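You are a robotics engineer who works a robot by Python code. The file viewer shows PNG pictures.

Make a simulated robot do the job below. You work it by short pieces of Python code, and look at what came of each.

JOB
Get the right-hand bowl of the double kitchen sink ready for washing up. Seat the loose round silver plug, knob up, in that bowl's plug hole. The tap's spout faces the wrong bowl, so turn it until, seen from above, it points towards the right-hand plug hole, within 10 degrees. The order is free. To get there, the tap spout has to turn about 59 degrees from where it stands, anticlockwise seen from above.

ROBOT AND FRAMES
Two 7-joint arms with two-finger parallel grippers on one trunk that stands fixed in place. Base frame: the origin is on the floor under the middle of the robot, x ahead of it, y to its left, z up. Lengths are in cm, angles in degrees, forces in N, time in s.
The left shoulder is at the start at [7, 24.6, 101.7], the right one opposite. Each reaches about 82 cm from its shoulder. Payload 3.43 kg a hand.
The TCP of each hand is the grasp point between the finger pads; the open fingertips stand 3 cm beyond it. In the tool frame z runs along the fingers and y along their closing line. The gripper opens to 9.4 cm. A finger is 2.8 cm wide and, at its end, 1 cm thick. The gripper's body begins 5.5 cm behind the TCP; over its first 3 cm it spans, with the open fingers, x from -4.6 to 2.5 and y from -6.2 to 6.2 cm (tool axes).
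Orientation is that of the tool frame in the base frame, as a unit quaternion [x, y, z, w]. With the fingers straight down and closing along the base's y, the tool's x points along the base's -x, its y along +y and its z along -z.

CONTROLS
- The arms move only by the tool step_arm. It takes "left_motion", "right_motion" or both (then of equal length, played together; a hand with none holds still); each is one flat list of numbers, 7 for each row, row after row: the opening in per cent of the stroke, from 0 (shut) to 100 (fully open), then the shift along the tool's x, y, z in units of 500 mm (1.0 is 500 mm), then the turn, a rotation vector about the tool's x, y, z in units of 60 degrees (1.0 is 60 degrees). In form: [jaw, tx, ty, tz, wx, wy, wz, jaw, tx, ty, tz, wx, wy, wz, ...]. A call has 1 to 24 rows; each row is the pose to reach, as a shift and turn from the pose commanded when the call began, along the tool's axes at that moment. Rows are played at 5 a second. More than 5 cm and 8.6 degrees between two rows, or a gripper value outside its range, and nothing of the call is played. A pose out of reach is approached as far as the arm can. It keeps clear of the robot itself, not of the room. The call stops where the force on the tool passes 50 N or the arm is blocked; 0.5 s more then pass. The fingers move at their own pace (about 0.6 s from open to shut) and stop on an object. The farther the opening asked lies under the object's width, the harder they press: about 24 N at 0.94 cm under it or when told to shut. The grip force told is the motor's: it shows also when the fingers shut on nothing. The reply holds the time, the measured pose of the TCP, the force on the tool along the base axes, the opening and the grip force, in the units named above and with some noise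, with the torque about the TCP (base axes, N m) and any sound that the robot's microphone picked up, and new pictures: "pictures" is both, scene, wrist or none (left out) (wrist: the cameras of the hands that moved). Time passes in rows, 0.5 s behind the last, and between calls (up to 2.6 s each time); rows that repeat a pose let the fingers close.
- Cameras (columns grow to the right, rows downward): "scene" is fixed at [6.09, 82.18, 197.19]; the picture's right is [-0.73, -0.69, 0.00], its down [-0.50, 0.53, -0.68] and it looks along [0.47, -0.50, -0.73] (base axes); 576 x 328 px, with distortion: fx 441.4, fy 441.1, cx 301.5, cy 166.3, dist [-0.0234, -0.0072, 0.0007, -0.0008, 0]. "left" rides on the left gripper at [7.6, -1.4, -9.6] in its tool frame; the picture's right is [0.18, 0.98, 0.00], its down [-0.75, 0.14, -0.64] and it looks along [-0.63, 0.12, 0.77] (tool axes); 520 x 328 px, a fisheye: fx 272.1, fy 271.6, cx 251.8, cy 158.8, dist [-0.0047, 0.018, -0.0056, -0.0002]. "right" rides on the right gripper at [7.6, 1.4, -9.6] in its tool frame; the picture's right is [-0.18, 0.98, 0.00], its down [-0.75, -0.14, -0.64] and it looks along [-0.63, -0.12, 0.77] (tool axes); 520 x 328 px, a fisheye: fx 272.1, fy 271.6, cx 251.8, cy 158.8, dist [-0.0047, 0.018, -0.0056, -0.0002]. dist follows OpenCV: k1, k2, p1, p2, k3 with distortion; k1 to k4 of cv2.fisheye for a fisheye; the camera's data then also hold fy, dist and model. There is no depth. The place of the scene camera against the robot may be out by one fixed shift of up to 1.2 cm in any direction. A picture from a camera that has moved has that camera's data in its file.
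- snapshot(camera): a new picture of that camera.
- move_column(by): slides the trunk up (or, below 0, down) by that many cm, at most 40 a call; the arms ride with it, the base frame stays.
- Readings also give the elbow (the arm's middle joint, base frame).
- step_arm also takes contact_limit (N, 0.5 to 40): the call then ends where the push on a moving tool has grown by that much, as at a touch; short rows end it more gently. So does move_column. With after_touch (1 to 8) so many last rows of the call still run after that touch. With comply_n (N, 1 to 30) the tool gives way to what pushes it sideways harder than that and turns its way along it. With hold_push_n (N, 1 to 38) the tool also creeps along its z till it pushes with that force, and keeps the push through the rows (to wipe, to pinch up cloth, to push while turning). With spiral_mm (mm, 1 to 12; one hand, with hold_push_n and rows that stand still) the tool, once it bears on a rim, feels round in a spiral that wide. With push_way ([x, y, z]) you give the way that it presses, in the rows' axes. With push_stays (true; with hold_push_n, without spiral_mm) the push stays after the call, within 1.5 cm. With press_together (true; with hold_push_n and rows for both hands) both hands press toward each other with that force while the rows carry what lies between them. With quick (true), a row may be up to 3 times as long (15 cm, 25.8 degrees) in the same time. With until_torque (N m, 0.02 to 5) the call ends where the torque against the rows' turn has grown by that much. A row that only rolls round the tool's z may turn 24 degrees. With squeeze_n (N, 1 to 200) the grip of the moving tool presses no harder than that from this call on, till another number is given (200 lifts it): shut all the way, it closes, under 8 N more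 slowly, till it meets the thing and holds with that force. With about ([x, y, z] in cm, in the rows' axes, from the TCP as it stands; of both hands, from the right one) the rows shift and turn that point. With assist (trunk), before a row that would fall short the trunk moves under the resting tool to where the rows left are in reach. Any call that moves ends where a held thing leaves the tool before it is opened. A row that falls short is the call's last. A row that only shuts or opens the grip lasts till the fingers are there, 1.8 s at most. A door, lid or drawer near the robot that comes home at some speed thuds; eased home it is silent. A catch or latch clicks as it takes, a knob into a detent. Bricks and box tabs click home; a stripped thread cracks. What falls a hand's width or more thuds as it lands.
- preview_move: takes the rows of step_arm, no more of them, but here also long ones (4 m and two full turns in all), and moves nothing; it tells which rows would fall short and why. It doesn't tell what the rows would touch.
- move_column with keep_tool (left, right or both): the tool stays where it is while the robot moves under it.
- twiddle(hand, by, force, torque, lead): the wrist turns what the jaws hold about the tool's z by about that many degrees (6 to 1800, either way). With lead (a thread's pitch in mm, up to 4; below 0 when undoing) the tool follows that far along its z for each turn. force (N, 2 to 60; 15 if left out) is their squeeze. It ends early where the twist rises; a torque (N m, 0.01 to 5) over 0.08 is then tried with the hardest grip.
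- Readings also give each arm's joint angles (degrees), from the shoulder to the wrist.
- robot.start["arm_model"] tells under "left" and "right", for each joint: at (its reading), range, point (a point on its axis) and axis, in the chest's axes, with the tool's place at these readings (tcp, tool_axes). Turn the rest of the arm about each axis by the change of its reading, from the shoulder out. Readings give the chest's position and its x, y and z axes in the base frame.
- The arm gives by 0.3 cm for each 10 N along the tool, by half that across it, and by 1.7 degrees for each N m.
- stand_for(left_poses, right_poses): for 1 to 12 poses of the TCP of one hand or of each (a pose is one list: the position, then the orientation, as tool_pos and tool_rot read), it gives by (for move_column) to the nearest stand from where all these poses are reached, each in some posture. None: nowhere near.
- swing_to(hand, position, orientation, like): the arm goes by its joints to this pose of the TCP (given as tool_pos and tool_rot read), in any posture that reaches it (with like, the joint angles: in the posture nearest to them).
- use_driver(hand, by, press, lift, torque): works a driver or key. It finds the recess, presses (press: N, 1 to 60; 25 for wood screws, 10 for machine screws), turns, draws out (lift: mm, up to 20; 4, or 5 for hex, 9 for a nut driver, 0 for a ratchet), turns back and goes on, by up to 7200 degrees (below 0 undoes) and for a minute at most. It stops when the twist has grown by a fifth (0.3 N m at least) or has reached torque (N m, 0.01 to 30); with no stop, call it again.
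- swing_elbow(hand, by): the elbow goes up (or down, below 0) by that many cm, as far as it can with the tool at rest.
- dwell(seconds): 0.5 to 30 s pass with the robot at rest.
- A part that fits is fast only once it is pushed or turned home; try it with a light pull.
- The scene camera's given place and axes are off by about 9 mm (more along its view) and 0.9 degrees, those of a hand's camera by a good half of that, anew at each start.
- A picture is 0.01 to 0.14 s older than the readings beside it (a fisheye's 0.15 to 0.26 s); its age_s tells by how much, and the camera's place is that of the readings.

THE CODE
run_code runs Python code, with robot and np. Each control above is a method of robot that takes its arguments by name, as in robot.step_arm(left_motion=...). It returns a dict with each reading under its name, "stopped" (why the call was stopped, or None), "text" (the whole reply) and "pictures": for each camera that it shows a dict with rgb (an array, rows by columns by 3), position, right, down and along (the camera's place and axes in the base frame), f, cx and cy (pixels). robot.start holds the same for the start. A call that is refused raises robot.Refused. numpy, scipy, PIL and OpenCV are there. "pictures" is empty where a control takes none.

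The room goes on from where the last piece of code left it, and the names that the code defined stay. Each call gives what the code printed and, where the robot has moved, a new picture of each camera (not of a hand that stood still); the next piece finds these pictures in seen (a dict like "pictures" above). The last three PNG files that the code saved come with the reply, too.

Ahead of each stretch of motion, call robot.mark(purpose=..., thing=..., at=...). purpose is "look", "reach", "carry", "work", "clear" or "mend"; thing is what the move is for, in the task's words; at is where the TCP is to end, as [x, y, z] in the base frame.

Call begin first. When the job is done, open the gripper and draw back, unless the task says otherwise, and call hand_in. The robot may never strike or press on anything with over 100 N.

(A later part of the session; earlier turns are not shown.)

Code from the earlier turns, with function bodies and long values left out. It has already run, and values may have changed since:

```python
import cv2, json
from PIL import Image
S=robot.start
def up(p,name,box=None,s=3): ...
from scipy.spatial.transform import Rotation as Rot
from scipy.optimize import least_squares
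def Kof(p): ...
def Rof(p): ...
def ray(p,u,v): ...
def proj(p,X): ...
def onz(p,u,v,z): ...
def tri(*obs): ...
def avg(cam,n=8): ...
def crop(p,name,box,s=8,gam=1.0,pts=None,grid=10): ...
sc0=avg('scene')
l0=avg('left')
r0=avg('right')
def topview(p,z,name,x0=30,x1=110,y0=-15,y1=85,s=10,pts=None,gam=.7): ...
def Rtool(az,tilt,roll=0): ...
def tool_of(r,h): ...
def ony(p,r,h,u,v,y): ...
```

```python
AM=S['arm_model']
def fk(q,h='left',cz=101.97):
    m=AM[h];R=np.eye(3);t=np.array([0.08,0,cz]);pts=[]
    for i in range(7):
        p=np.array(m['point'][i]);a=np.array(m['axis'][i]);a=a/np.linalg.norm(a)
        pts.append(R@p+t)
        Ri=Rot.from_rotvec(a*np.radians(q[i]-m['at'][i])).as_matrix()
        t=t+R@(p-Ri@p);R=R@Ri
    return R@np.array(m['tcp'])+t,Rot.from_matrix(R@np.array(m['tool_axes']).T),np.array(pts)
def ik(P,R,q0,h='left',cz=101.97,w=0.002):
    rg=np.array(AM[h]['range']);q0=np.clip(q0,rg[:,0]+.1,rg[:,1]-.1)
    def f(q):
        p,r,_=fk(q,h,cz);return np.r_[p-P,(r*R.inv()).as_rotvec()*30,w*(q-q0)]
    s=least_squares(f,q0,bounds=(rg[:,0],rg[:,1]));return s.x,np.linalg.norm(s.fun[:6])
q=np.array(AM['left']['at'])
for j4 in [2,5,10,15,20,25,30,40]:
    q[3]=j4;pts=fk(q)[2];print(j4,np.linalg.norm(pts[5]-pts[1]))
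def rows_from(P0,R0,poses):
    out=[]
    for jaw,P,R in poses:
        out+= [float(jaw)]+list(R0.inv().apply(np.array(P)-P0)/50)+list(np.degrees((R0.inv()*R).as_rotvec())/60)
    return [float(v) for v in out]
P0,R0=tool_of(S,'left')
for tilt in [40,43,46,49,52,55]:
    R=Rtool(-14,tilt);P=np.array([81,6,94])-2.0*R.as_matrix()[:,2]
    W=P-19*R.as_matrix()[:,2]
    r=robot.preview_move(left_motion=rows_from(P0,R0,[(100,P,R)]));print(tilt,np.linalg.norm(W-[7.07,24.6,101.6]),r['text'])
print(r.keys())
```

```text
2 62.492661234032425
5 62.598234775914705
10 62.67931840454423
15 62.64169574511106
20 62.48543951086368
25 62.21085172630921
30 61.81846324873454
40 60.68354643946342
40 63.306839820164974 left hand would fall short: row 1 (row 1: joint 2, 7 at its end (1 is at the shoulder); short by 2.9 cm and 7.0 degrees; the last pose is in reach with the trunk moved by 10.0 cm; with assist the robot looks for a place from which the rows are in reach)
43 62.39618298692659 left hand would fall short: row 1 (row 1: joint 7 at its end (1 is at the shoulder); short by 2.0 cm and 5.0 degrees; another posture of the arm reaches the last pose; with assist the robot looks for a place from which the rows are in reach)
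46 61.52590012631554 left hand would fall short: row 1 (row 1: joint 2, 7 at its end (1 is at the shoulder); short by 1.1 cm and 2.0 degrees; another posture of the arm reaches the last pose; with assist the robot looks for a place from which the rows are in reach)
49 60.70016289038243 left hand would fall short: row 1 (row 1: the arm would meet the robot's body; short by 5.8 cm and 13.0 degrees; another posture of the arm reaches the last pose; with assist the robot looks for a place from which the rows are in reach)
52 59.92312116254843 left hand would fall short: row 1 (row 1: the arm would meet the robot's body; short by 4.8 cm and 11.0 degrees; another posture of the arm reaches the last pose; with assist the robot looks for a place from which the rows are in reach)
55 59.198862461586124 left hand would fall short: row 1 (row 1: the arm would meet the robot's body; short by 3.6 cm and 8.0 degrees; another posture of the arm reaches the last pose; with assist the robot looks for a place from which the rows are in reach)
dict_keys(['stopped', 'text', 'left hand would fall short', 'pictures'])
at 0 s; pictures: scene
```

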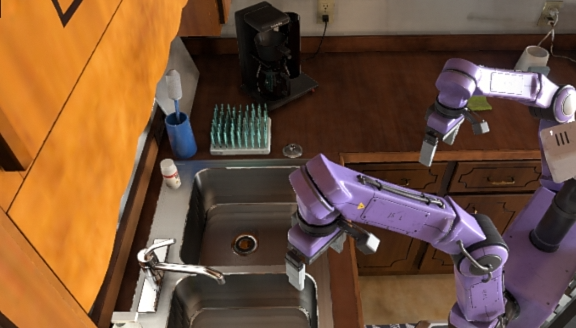

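```python
rng=np.random.default_rng(0);rg=np.array(AM['left']['range'])
def sols(P,R,cz,n=25):
    out=[]
    for i in range(n):
        q,e=ik(P,R,rng.uniform(rg[:,0],rg[:,1])*.8,cz=cz)
        if e<.05: out.append(q)
    out.sort(key=lambda q:(q[5]>0,q[2]))
    for q in out: print(q.round(0),fk(q,cz=cz)[2][3].round(0))
R=Rtool(-14,45);P=np.array([80,6.3,96]);print('pick');sols(P,R,111)
R=Rtool(3,45);P=np.array([72.4,34,79.3]);print('seat');sols(P,R,119)
```

```text
pick
[ 103.   -5.   36.   31.  -36.  -38. -155.] [ 36.  20. 114.]
[  95.    1.   67.   31.  -70.  -47. -147.] [ 36.  22. 112.]
[  88.    2.   92.   31.  -92.  -54. -146.] [ 36.  23. 110.]
[ 103.  -23.  -30.   31. -143.   38.  -25.] [ 34.  15. 114.]
[105.  -9.  20.  30. 147.  36.  -1.] [ 35.  19. 115.]
[104.  -7.  29.  30. 134.  37.   3.] [ 35.  20. 115.]
[101.  -3.  43.  31. 115.  40.   7.] [ 36.  21. 114.]
[100.  -2.  47.  31. 110.  41.   7.] [ 36.  21. 114.]
[ 99.  -1.  51.  30. 105.  42.   8.] [ 36.  22. 113.]
[94.  1. 71. 31. 81. 48.  8.] [ 36.  23. 112.]
[94.  1. 73. 30. 79. 48.  8.] [ 36.  23. 112.]
[ 83.   1. 112.  30.  39.  59.   1.] [ 36.  22. 108.]
[ 79.  -1. 128.  31.  24.  63.  -3.] [ 36.  22. 107.]
[ 77.  -2. 133.  31.  20.  64.  -5.] [ 36.  21. 106.]
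[ 76.  -4. 142.  31.  11.  66.  -8.] [ 35.  21. 106.]
[ 75.  -5. 144.  30.   9.  66.  -9.] [ 35.  20. 106.]
seat
[ 91.   3. -13.  52. 130. -13.  65.] [ 36.  27. 116.]
[ 92.   5.  -9.  52. 131. -12.  59.] [ 36.  27. 116.]
[  91.   18.   15.   52. -164.   -6.  -34.] [ 35.  33. 116.]
[  91.   18.   16.   52. -160.   -6.  -39.] [ 35.  33. 116.]
[  90.   21.   23.   52. -141.   -7.  -64.] [ 34.  34. 116.]
[  89.   22.   25.   52. -137.   -8.  -69.] [ 34.  34. 116.]
[  63.   37.   90.   52. -125.  -30. -126.] [ 29.  40. 107.]
[  40.   -7. -147.   52.  -20.   51.  -40.] [28. 23. 98.]
[ 72. -18. -71.  52. -50.  36. -80.] [ 34.  18. 109.]
[ 91.  17.  15.  52.  11.   6. 146.] [ 35.  33. 116.]
[87. 26. 34. 52. 48. 11. 87.] [ 34.  36. 115.]
[85. 28. 40. 52. 50. 13. 79.] [ 33.  37. 114.]
[83. 30. 45. 52. 51. 15. 73.] [ 33.  37. 113.]
[64. 37. 89. 52. 40. 29. 40.] [ 29.  40. 108.]
[61. 37. 95. 52. 38. 31. 37.] [ 29.  39. 107.]
[60. 36. 97. 52. 37. 32. 35.] [ 29.  39. 106.]
[ 58.  36. 102.  52.  36.  33.  32.] [ 29.  39. 106.]
[ 51.  34. 117.  52.  30.  37.  24.] [ 28.  39. 104.]
[ 48.  33. 125.  52.  26.  39.  19.] [ 27.  38. 103.]
[ 47.  32. 126.  52.  26.  39.  18.] [ 27.  38. 102.]
at 0 s; pictures: none, as the robot has not moved
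```

```python
robot.mark(purpose='reach',thing='round silver plug',at=[80,6.3,96])
r=robot.move_column(by=13,keep_tool='left');print(r['text']);last=r
def smooth(n):
    # trapezoid-like profile
    v=np.minimum(np.minimum(np.arange(1,n+1),np.arange(n,0,-1))/3.,1);return np.cumsum(v)/v.sum()
P0,R0=tool_of(last,'left')
def way_in(n=30):
    A=np.array([67,22,110.])
    return [(100-40*s,P0+(A-P0)*s,Rtool(-3,45*s,-(1-s)*183)) for s in smooth(n)]
W=way_in()
print(np.degrees((W[0][2]*R0.inv()).as_rotvec()),np.degrees((W[10][2]*W[9][2].inv()).as_rotvec()))
print(robot.preview_move(left_motion=rows_from(P0,R0,W[1::2]))['text'])
q=np.array(last['left_joint angles'])
for j,P,R in W:
    q,e=ik(P,R,q,cz=last['chest position'][2]);print(q.round(0),round(e,2))
```

```text
clock: 2.6
left_tool_pos: [33.14, 49.19, 129.13]
left_tool_rot: [0.0, 1.0, 0.001, 0.001]
left_ft_force: [0.6, 0.0, -0.2]
left_wrist_torque: [0.01, 0.01, -0.02]
left_opening: 9.4
left_finger_force: 0.1
left_joint angles: [165.7, -12.2, -61.7, 89.0, 57.0, -115.9, -20.6]
left_elbow: [15.21, 21.33, 142.31]
right_tool_pos: [35.92, 1.58, 135.09]
right_tool_rot: [0.0, 1.0, 0.001, 0.0]
right_ft_force: [0.6, 0.2, -0.5]
right_wrist_torque: [0.01, 0.02, 0.0]
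right_opening: 9.4
right_finger_force: 0.1
right_joint angles: [153.7, 6.9, 74.7, 68.1, 97.6, 139.7, -170.8]
right_elbow: [20.66, -25.46, 140.4]
trunk travel left (down, up): [-72.7, 11.3]
chest position: [0.02, -0.0, 115.04]
chest axes: [[1.0, 0.0, -0.0001], [0.0, 1.0, 0.0], [0.0001, 0.0, 1.0]]
[-0.13026098 -0.4186923  -2.17910413] [ 1.63473952 -1.693276   -6.30524473]
every row is in reach
[ 166.  -12.  -61.   89.   57. -116.  -22.] 0.0
[ 167.  -13.  -60.   90.   57. -114.  -26.] 0.0
[ 167.  -13.  -58.   91.   57. -111.  -33.] 0.0
[ 168.  -14.  -55.   93.   57. -108.  -39.] 0.0
[ 168.  -15.  -53.   94.   57. -105.  -46.] 0.0
[ 168.  -15.  -51.   96.   57. -102.  -52.] 0.0
[169. -16. -49.  97.  57. -98. -59.] 0.0
[169. -16. -47.  98.  57. -95. -65.] 0.0
[169. -17. -45.  99.  57. -92. -72.] 0.0
[169. -17. -43. 100.  57. -89. -79.] 0.0
[169. -17. -41. 101.  57. -85. -86.] 0.0
[169. -17. -39. 101.  57. -82. -92.] 0.0
[169. -17. -37. 102.  57. -78. -99.] 0.0
[ 169.  -17.  -34.  102.   57.  -75. -106.] 0.0
[ 169.  -17.  -32.  103.   56.  -71. -113.] 0.0
[ 168.  -17.  -30.  103.   56.  -67. -120.] 0.0
[ 168.  -17.  -28.  103.   56.  -64. -127.] 0.0
[ 167.  -16.  -26.  103.   56.  -60. -134.] 0.0
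[ 166.  -16.  -24.  103.   56.  -56. -141.] 0.0
[ 165.  -15.  -22.  103.   55.  -52. -148.] 0.0
[ 164.  -15.  -20.  102.   54.  -48. -155.] 0.0
[ 163.  -14.  -18.  102.   54.  -44. -162.] 0.0
[ 162.  -14.  -16.  101.   53.  -41. -168.] 0.0
[ 161.  -10.  -12.  100.   46.  -35. -172.] 0.0
[ 160.   -6.   -7.   99.   34.  -29. -172.] 0.0
[ 158.   -3.   -3.   98.   24.  -25. -172.] 0.0
[ 156.   -1.   -1.   96.   14.  -21. -172.] 0.0
[ 154.    0.    2.   95.    6.  -18. -172.] 0.0
[ 152.    1.    3.   94.    0.  -16. -172.] 0.0
[ 151.    1.    3.   93.   -2.  -15. -172.] 0.0
at 3 s; pictures: scene, right
```

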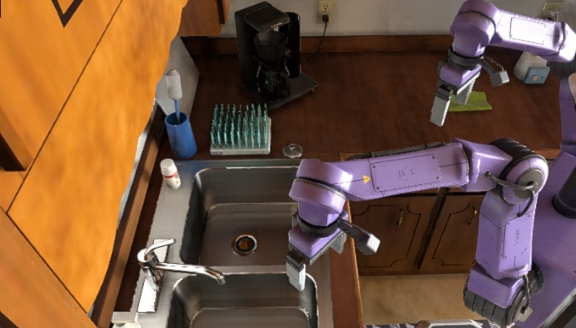

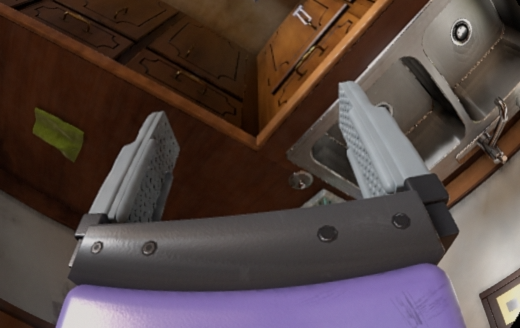

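```python
r1=avg('right');sc1=avg('scene')
crop(r1,'a.png',(280,160,330,205),18,.7,grid=5)
crop(r1,'b.png',(440,80,520,180),10,.7)
Rp=Rtool(-14,45);Rs=Rtool(3,45)
L=W[1::2]+[(50,[77,8,102],Rp),(50,[80,6.3,96],Rp),(0,[79,7,101],Rp),(0,[73,30,100],Rs),(0,[72.4,34,90],Rs),(0,[72.4,34,79],Rs)]
print(robot.preview_move(left_motion=rows_from(P0,R0,L))['text'])
```

```text
left hand would fall short: row 18, 19 (row 18: the arm would meet the robot's body; short by 3.6 cm and 0.0 degrees; another posture of the arm reaches the last pose; with assist the robot looks for a place from which the rows are in reach)
at 3 s; pictures: scene, a.png, b.png
```

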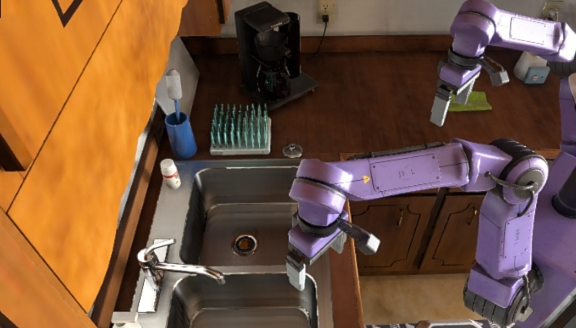

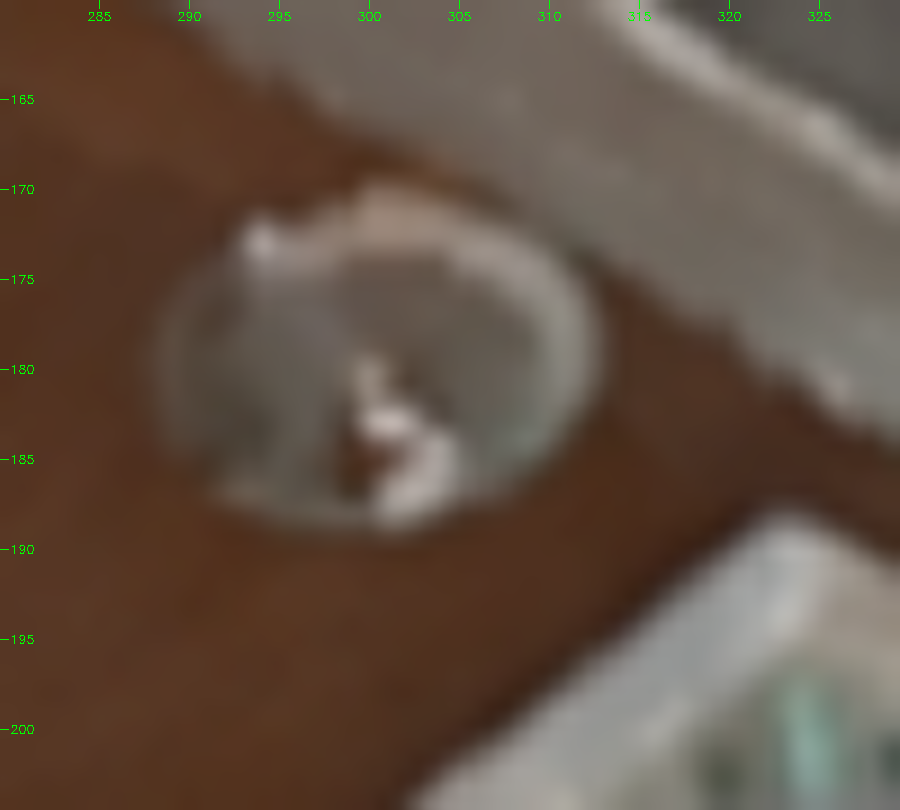

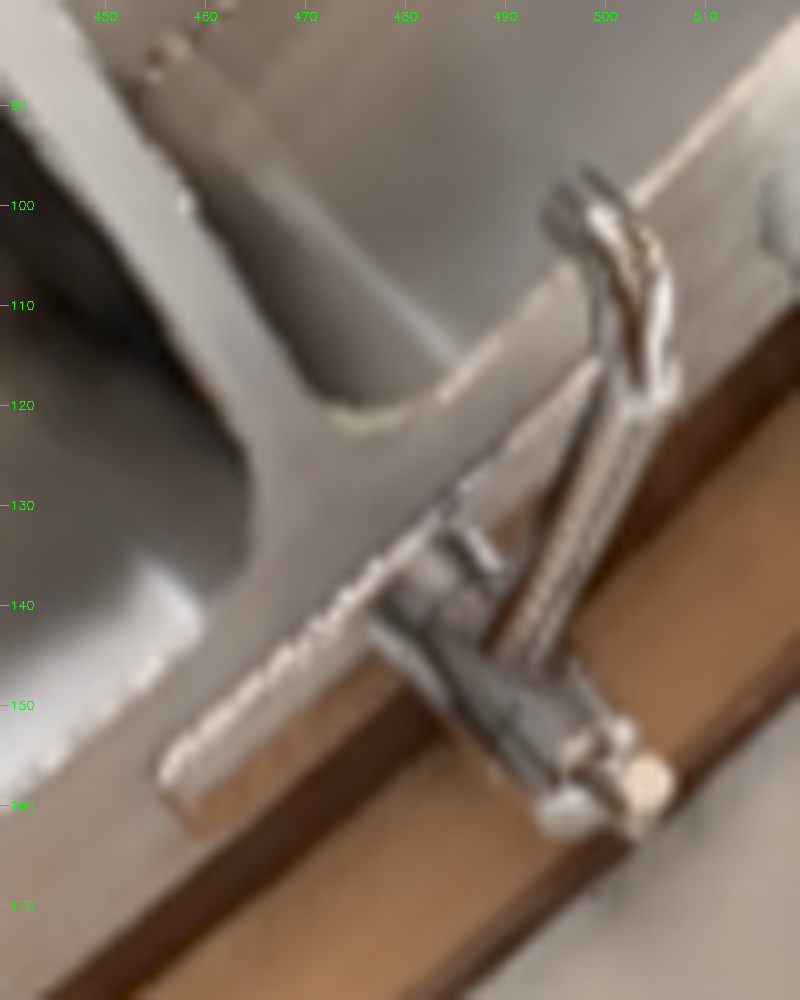

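```python
print('plug',tri((sc1,292,150.5),(r1,300.3,179.5)),'knob',tri((sc1,292,146.5),(r1,301.5,185.3)))
print('tip',tri((sc0,221,281),(l0,266.5,158),(r1,496,101)))
print('cap',tri((sc0,145,256),(l0,285.5,227),(r1,499.5,157)))
print('lever end',tri((sc0,174,240),(r1,504,158)))
print('bend',tri((sc0,203,269.5),(l0,272,187),(r1,503.5,119)))
cz=last['chest position'][2];q0=np.array(last['left_joint angles'])
A=np.array([68,22,109.]);RA=Rtool(-5,45)
for g in [[120,30,45,85,90,30,10],[135,20,30,85,110,20,0],[110,40,60,85,70,40,10],[120,30,45,85,-80,-30,-130],[135,20,30,85,-60,-20,-140]]:
    q,e=ik(A,RA,g,cz=cz);print(q.round(0),e,fk(q,cz=cz)[2][3].round(0))
    for s in np.linspace(0,1,6):
        p,R,pts=fk(q0+(q-q0)*s,cz=cz);print('   ',p.round(0),R.as_matrix()[:,2].round(2),pts[5].round(0))
```

```text
plug (array([82.19,  6.63, 90.71]), [0.21, 0.21]) knob (array([82.11,  6.7 , 92.9 ]), [0.34, 0.34])
tip (array([ 57.1 ,  56.81, 100.03]), [0.72, 0.61, 0.6])
cap (array([ 75.58,  65.75, 101.44]), [0.82, 0.81, 0.44])
lever end (array([ 69.89,  59.91, 107.27]), [0.36, 0.36])
bend (array([ 60.94,  58.62, 103.12]), [0.68, 0.66, 0.22])
[135.  34.  39.  91.  82.  42.  40.] 0.000915286018508875 [ 26.  39. 131.]
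    [ 33.  49. 129.] [ 0.  0. -1.] [ 33.  49. 148.]
    [ 51.  44. 119.] [ 0.33 -0.17 -0.93] [ 44.  47. 137.]
    [ 62.  35. 113.] [ 0.6  -0.31 -0.73] [ 51.  41. 127.]
    [ 69.  28. 110.] [ 0.78 -0.29 -0.55] [ 54.  34. 121.]
    [ 71.  24. 109.] [ 0.83 -0.15 -0.54] [ 55.  27. 120.]
    [ 68.  22. 109.] [ 0.7  -0.06 -0.71] [ 55.  23. 122.]
[146.  16.  17.  91. 119.  22.  32.] 0.0010304109131088366 [ 25.  32. 136.]
    [ 33.  49. 129.] [ 0.  0. -1.] [ 33.  49. 148.]
    [ 50.  44. 123.] [ 0.41 -0.18 -0.89] [ 42.  47. 140.]
    [ 62.  37. 121.] [ 0.71 -0.3  -0.64] [ 48.  42. 133.]
    [ 69.  32. 119.] [ 0.86 -0.24 -0.44] [ 52.  36. 127.]
    [ 71.  28. 114.] [ 0.88 -0.09 -0.47] [ 54.  30. 123.]
    [ 68.  22. 109.] [ 0.7  -0.06 -0.71] [ 55.  23. 122.]
[121.  43.  60.  91.  64.  57.  34.] 0.0005785566891744007 [ 27.  43. 125.]
    [ 33.  49. 129.] [ 0.  0. -1.] [ 33.  49. 148.]
    [ 52.  42. 115.] [ 0.27 -0.19 -0.94] [ 47.  46. 133.]
    [ 63.  31. 107.] [ 0.53 -0.36 -0.77] [ 53.  38. 121.]
    [ 69.  23. 105.] [ 0.73 -0.36 -0.58] [ 55.  29. 116.]
    [ 71.  20. 106.] [ 0.81 -0.19 -0.56] [ 55.  23. 117.]
    [ 68.  22. 109.] [ 0.7  -0.06 -0.71] [ 55.  23. 122.]
[ 135.   34.   40.   91.  -77.  -43. -118.] 0.00036299989565262663 [ 26.  39. 131.]
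    [ 33.  49. 129.] [ 0.  0. -1.] [ 33.  49. 148.]
    [ 39.  50. 118.] [-0.28  0.14 -0.95] [ 44.  47. 136.]
    [ 46.  48. 110.] [-0.28  0.34 -0.9 ] [ 51.  41. 127.]
    [ 54.  42. 103.] [-0.03  0.41 -0.91] [ 54.  34. 121.]
    [ 62.  32. 102.] [ 0.36  0.25 -0.9 ] [ 55.  27. 119.]
    [ 68.  22. 109.] [ 0.7  -0.06 -0.71] [ 55.  23. 122.]
[ 144.   20.   20.   91.  -58.  -26. -130.] 0.0003266753960599722 [ 25.  33. 136.]
    [ 33.  49. 129.] [ 0.  0. -1.] [ 33.  49. 148.]
    [ 39.  50. 121.] [-0.15  0.16 -0.97] [ 42.  47. 139.]
    [ 47.  49. 114.] [-0.12  0.34 -0.93] [ 49.  42. 132.]
    [ 55.  44. 109.] [ 0.11  0.41 -0.9 ] [ 53.  36. 126.]
    [ 63.  35. 106.] [ 0.44  0.28 -0.86] [ 54.  29. 123.]
    [ 68.  22. 109.] [ 0.7  -0.06 -0.71] [ 55.  23. 122.]
at 3 s; pictures: none, as the robot has not moved
```

```python
robot.mark(purpose='reach',thing='round silver plug',at=[81,6.9,95])
A=np.array([69,22,108.]);RA=Rtool(-6,48)
q,e=ik(A,RA,[135,34,39,91,82,42,40],cz=cz)
r=robot.swing_to(hand='left',position=list(A),orientation=list(RA.as_quat()),like=list(q));print(r['text']);last=r
robot.dwell(seconds=0.5) if False else None
lA=avg('left');up(lA,'a.png')
```

```text
clock: 7.1
left_tool_pos: [68.92, 22.09, 108.08]
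left_tool_rot: [0.913, -0.049, 0.405, 0.022]
left_ft_force: [0.0, -0.4, 0.6]
left_wrist_torque: [0.04, 0.0, -0.01]
left_opening: 9.4
left_finger_force: 0.0
left_joint angles: [132.4, 34.4, 39.5, 90.3, 76.4, 38.1, 44.7]
left_elbow: [26.92, 39.71, 129.75]
right_tool_pos: [35.92, 1.59, 135.13]
right_tool_rot: [0.0, 1.0, 0.001, 0.0]
right_ft_force: [0.5, 0.8, 0.0]
right_wrist_torque: [0.01, 0.01, 0.04]
right_opening: 9.4
right_finger_force: 0.1
right_joint angles: [153.8, 6.9, 74.7, 67.9, 97.5, 139.8, -171.0]
right_elbow: [20.66, -25.46, 140.4]
trunk travel left (down, up): [-72.7, 11.3]
chest position: [0.03, 0.01, 115.02]
chest axes: [[1.0, 0.0, -0.0001], [0.0, 1.0, -0.0001], [0.0001, 0.0001, 1.0]]
at 7 s; pictures: scene, left, a.png
```

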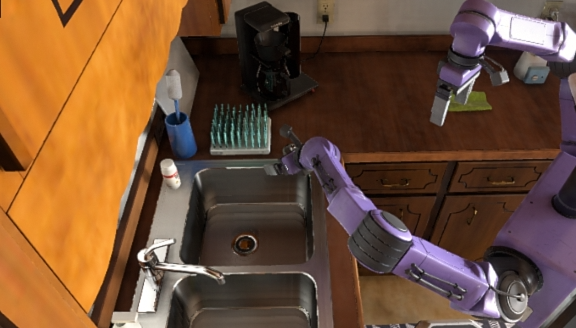

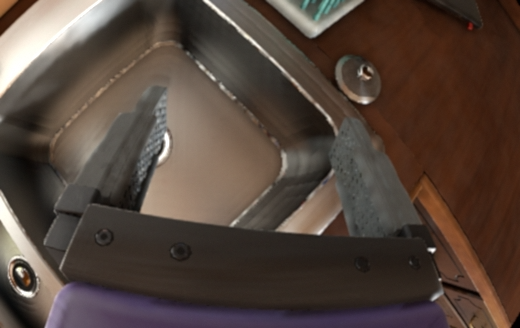

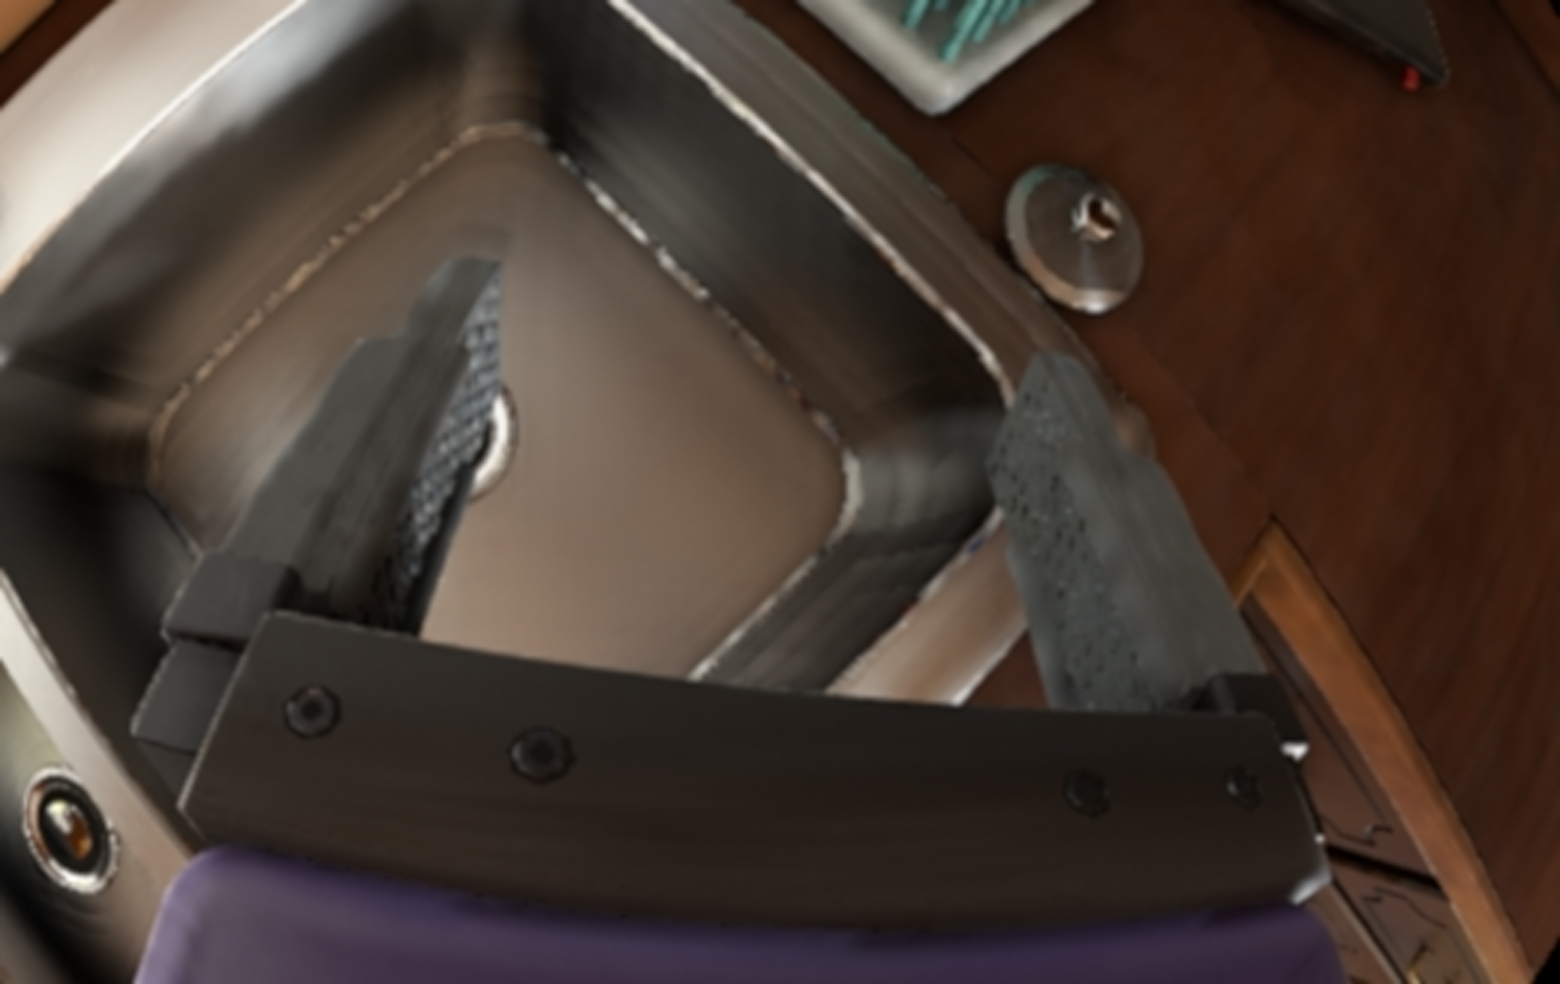

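```python
rA=last;scA=avg('scene')
crop(lA,'a.png',(325,45,395,112),14,.7,grid=5)
print('plug',tri((sc1,292,150.5),(r1,300.3,179.5),(lA,358.3,79)),'knob',tri((sc1,292,146.5),(r1,301.5,185.3),(lA,366,71)))
print('holeL',tri((l0,295,70),(r0,488.5,46.5),(lA,23,276.5)))
print('counter corner',tri((l0,35.5,142),(r0,257.5,187),(lA,424,171.5)))
topview(scA,90.5,'b.png');topview(lA,74.5,'c.png')
```

```text
plug (array([81.89,  6.48, 91.24]), [0.56, 0.07, 0.58]) knob (array([81.93,  6.55, 93.38]), [0.67, 0.11, 0.63])
holeL (array([48.08, 62.75, 74.86]), [0.1, 0.33, 0.28])
counter corner (array([69.68, -3.88, 91.55]), [0.36, 0.54, 0.42])
at 7 s; pictures: a.png, b.png, c.png
```

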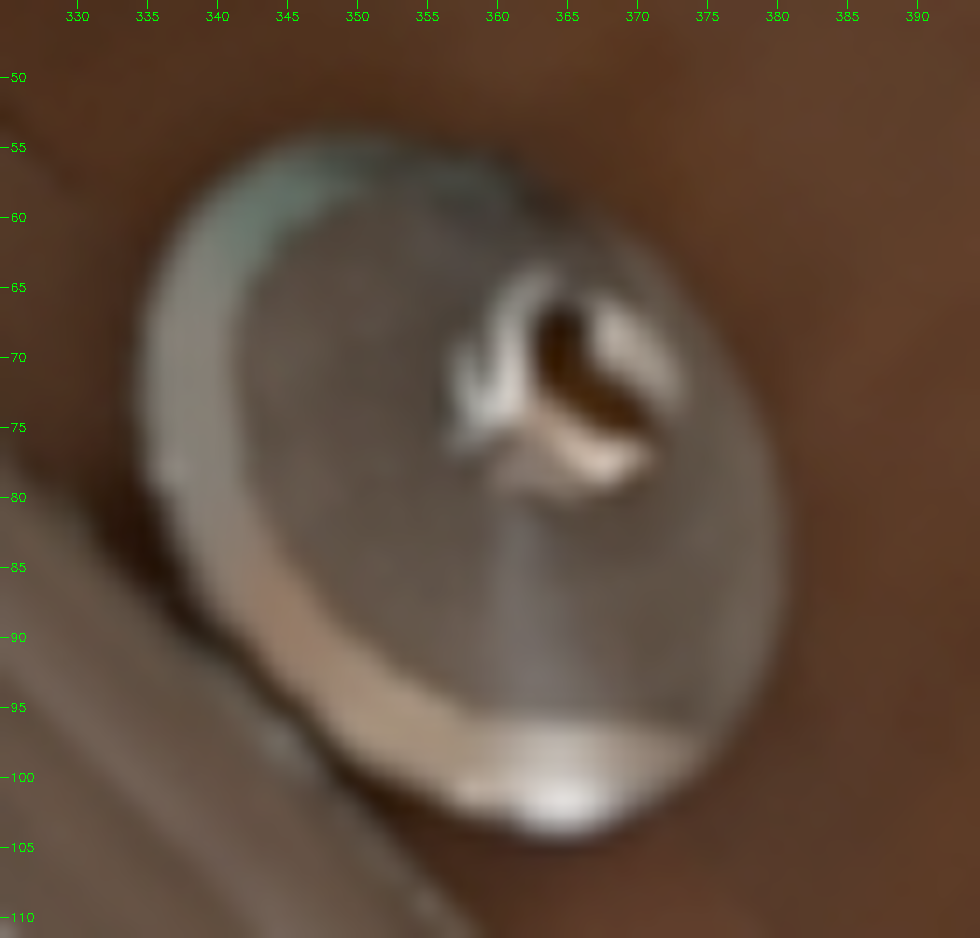

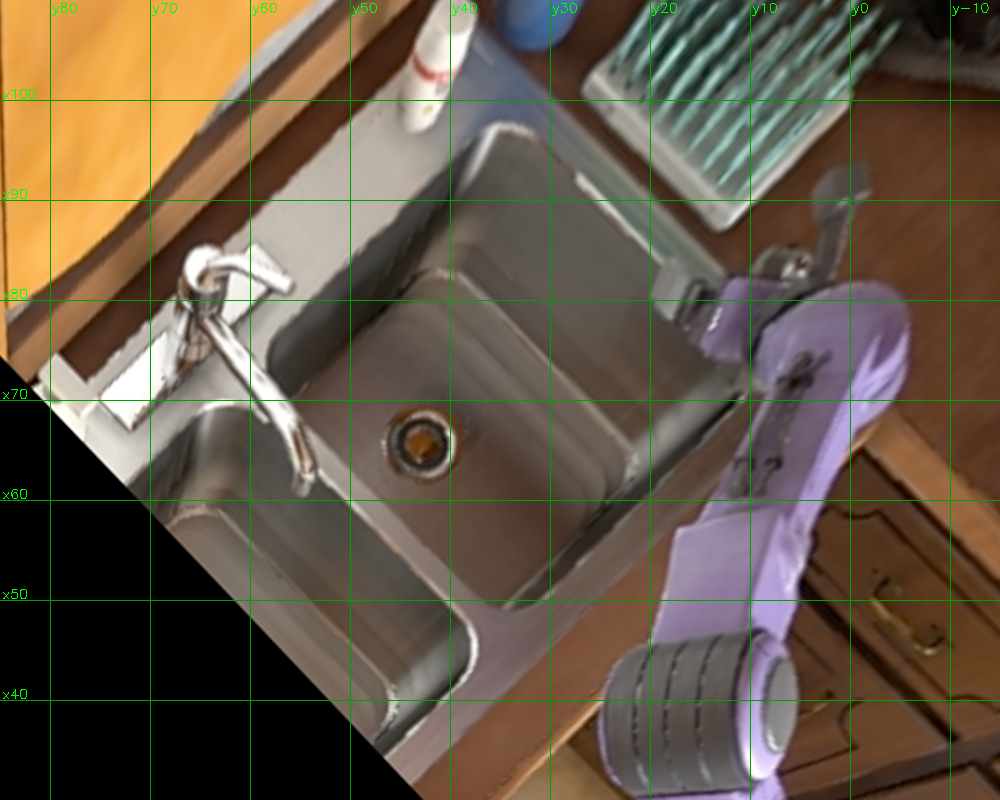

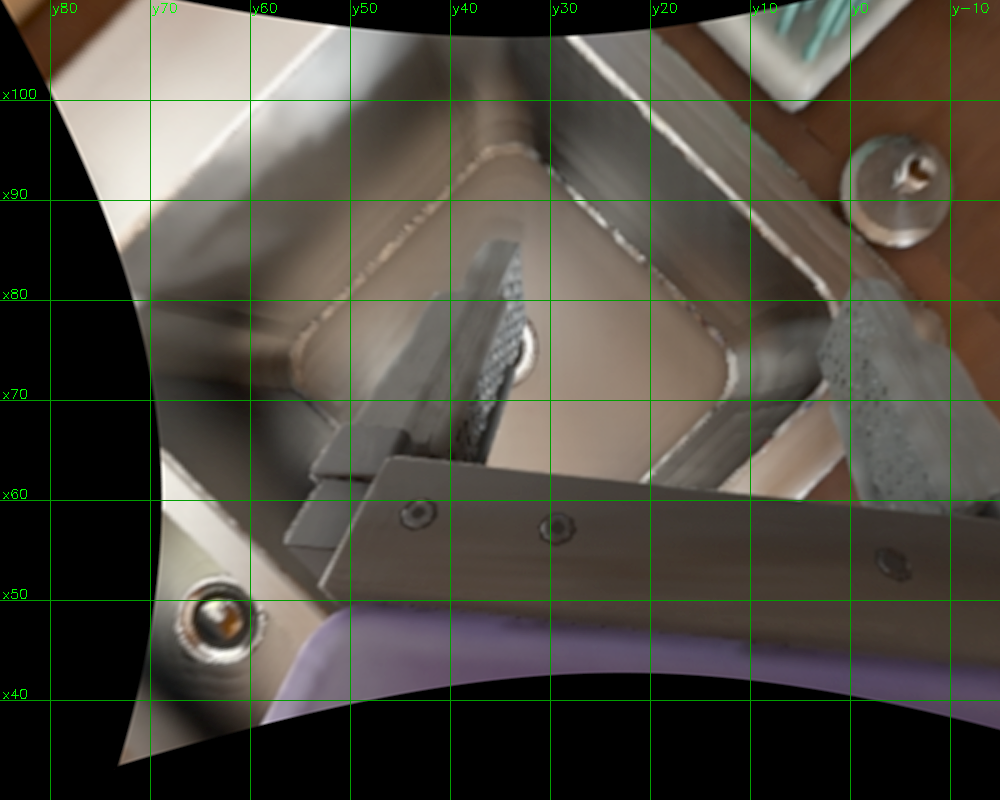

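```python
from scipy.spatial.transform import Slerp
cmd=[A.copy(),RA,100.]
def lin(P1,R1,j1,n,fr=None):
    P0,R0,j0=fr or cmd
    sl=Slerp([0,1],Rot.concatenate([R0,R1]))
    return [(j0+(j1-j0)*s,P0+(np.array(P1)-P0)*s,sl(min(s,1))) for s in smooth(n)]
def pv(L): return robot.preview_move(left_motion=rows_from(cmd[0],cmd[1],L))['text']
def show(r):
    print('\n'.join(l for l in r['text'].split('\n') if not l.startswith(('right_','chest axes','trunk travel'))))
def go(L,**kw):
    global last,cmd
    r=robot.step_arm(left_motion=rows_from(cmd[0],cmd[1],L),**kw);last=r;show(r)
    P,R=tool_of(r,'left')
    print('err',(P-L[-1][1]).round(2),np.degrees((R*L[-1][2].inv()).as_rotvec()).round(2))
    cmd=[np.array(L[-1][1],float),L[-1][2],L[-1][0]] if not r['stopped'] else [P,R,L[-1][0]]
    return r
knob=np.array([81.9,6.4,93.4]);Rp=Rtool(-13.6,49)
G=knob-Rp.apply([-0.45,0,2.2]);B=G-Rp.apply([0,0,4.5])+[0,0,1.5]
print(G,B,np.linalg.norm(G-Rp.apply([0,0,19])-[7.02,24.6,114.63]))
L=lin(B,Rp,55,12)
t=pv(L+[(55,G,Rp),(55,G+[0,0,5],Rp)]);print(t)
if 'every row' in pv(L):
    robot.mark(purpose='reach',thing='round silver plug',at=list(G))
    go(L);rB=last;lB=avg('left');up(lB,'a.png')
```

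```text
[80.57314249  6.72100061 95.18294917] [77.27217524  7.51958864 99.63521481] 61.751440419233404
every row is in reach
clock: 9.9
left_tool_pos: [77.34, 7.49, 99.58]
left_tool_rot: [0.905, -0.106, 0.41, 0.049]
left_ft_force: [-0.6, -0.3, -0.1]
left_wrist_torque: [0.0, -0.02, 0.05]
left_opening: 5.32
left_finger_force: 0.0
left_joint angles: [105.7, 9.0, 50.6, 54.6, 84.1, 33.4, 35.2]
left_elbow: [35.29, 26.87, 121.03]
left joints allow a turn about the tool's z of: [200.0, -140.0]
chest position: [0.04, -0.01, 115.02]
err [ 0.07 -0.03 -0.06] [-0.04  0.26  0.19]
at 10 s; pictures: scene, left, a.png
```

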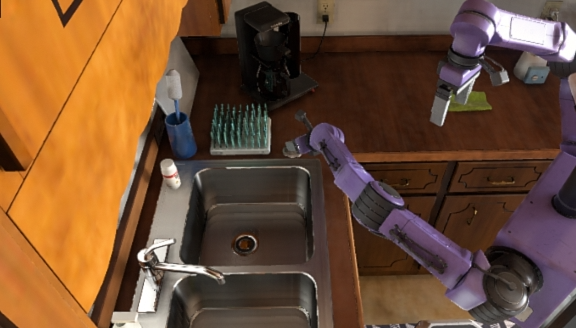

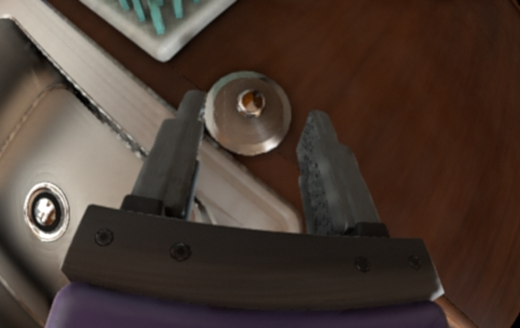

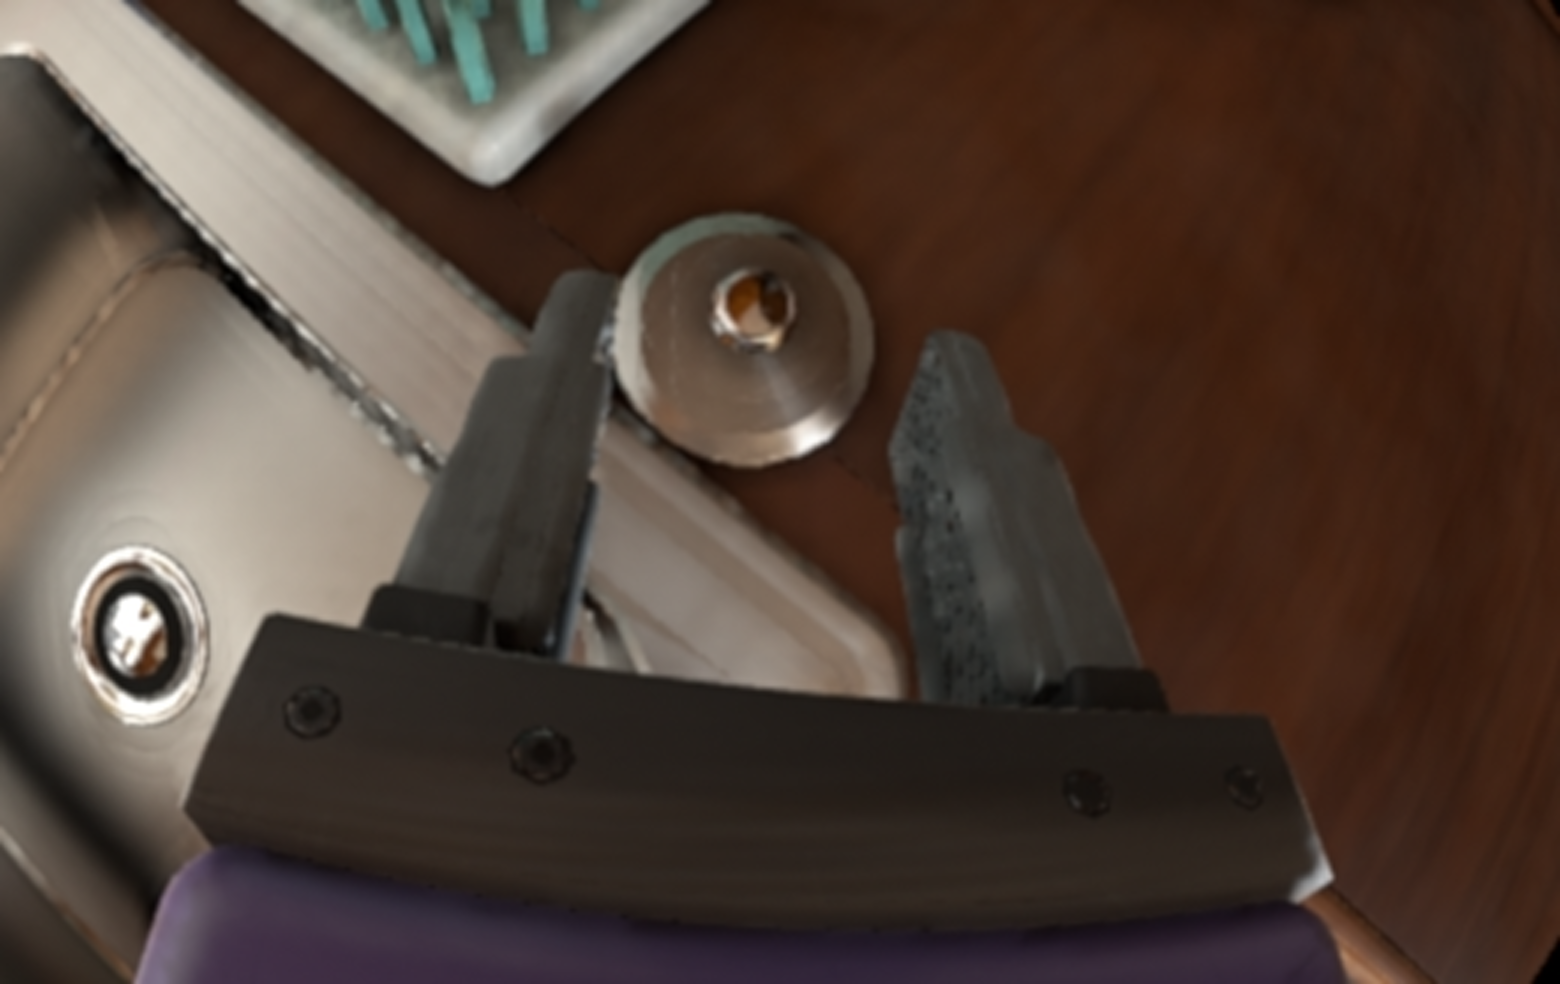

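```python
crop(lB,'a.png',(170,55,345,185),7,.7)
crop(lB,'b.png',(10,170,85,250),12,.9,grid=5)
crop(lA,'c.png',(120,70,390,190),5,.6)
```

```text
at 10 s; pictures: a.png, b.png, c.png
```

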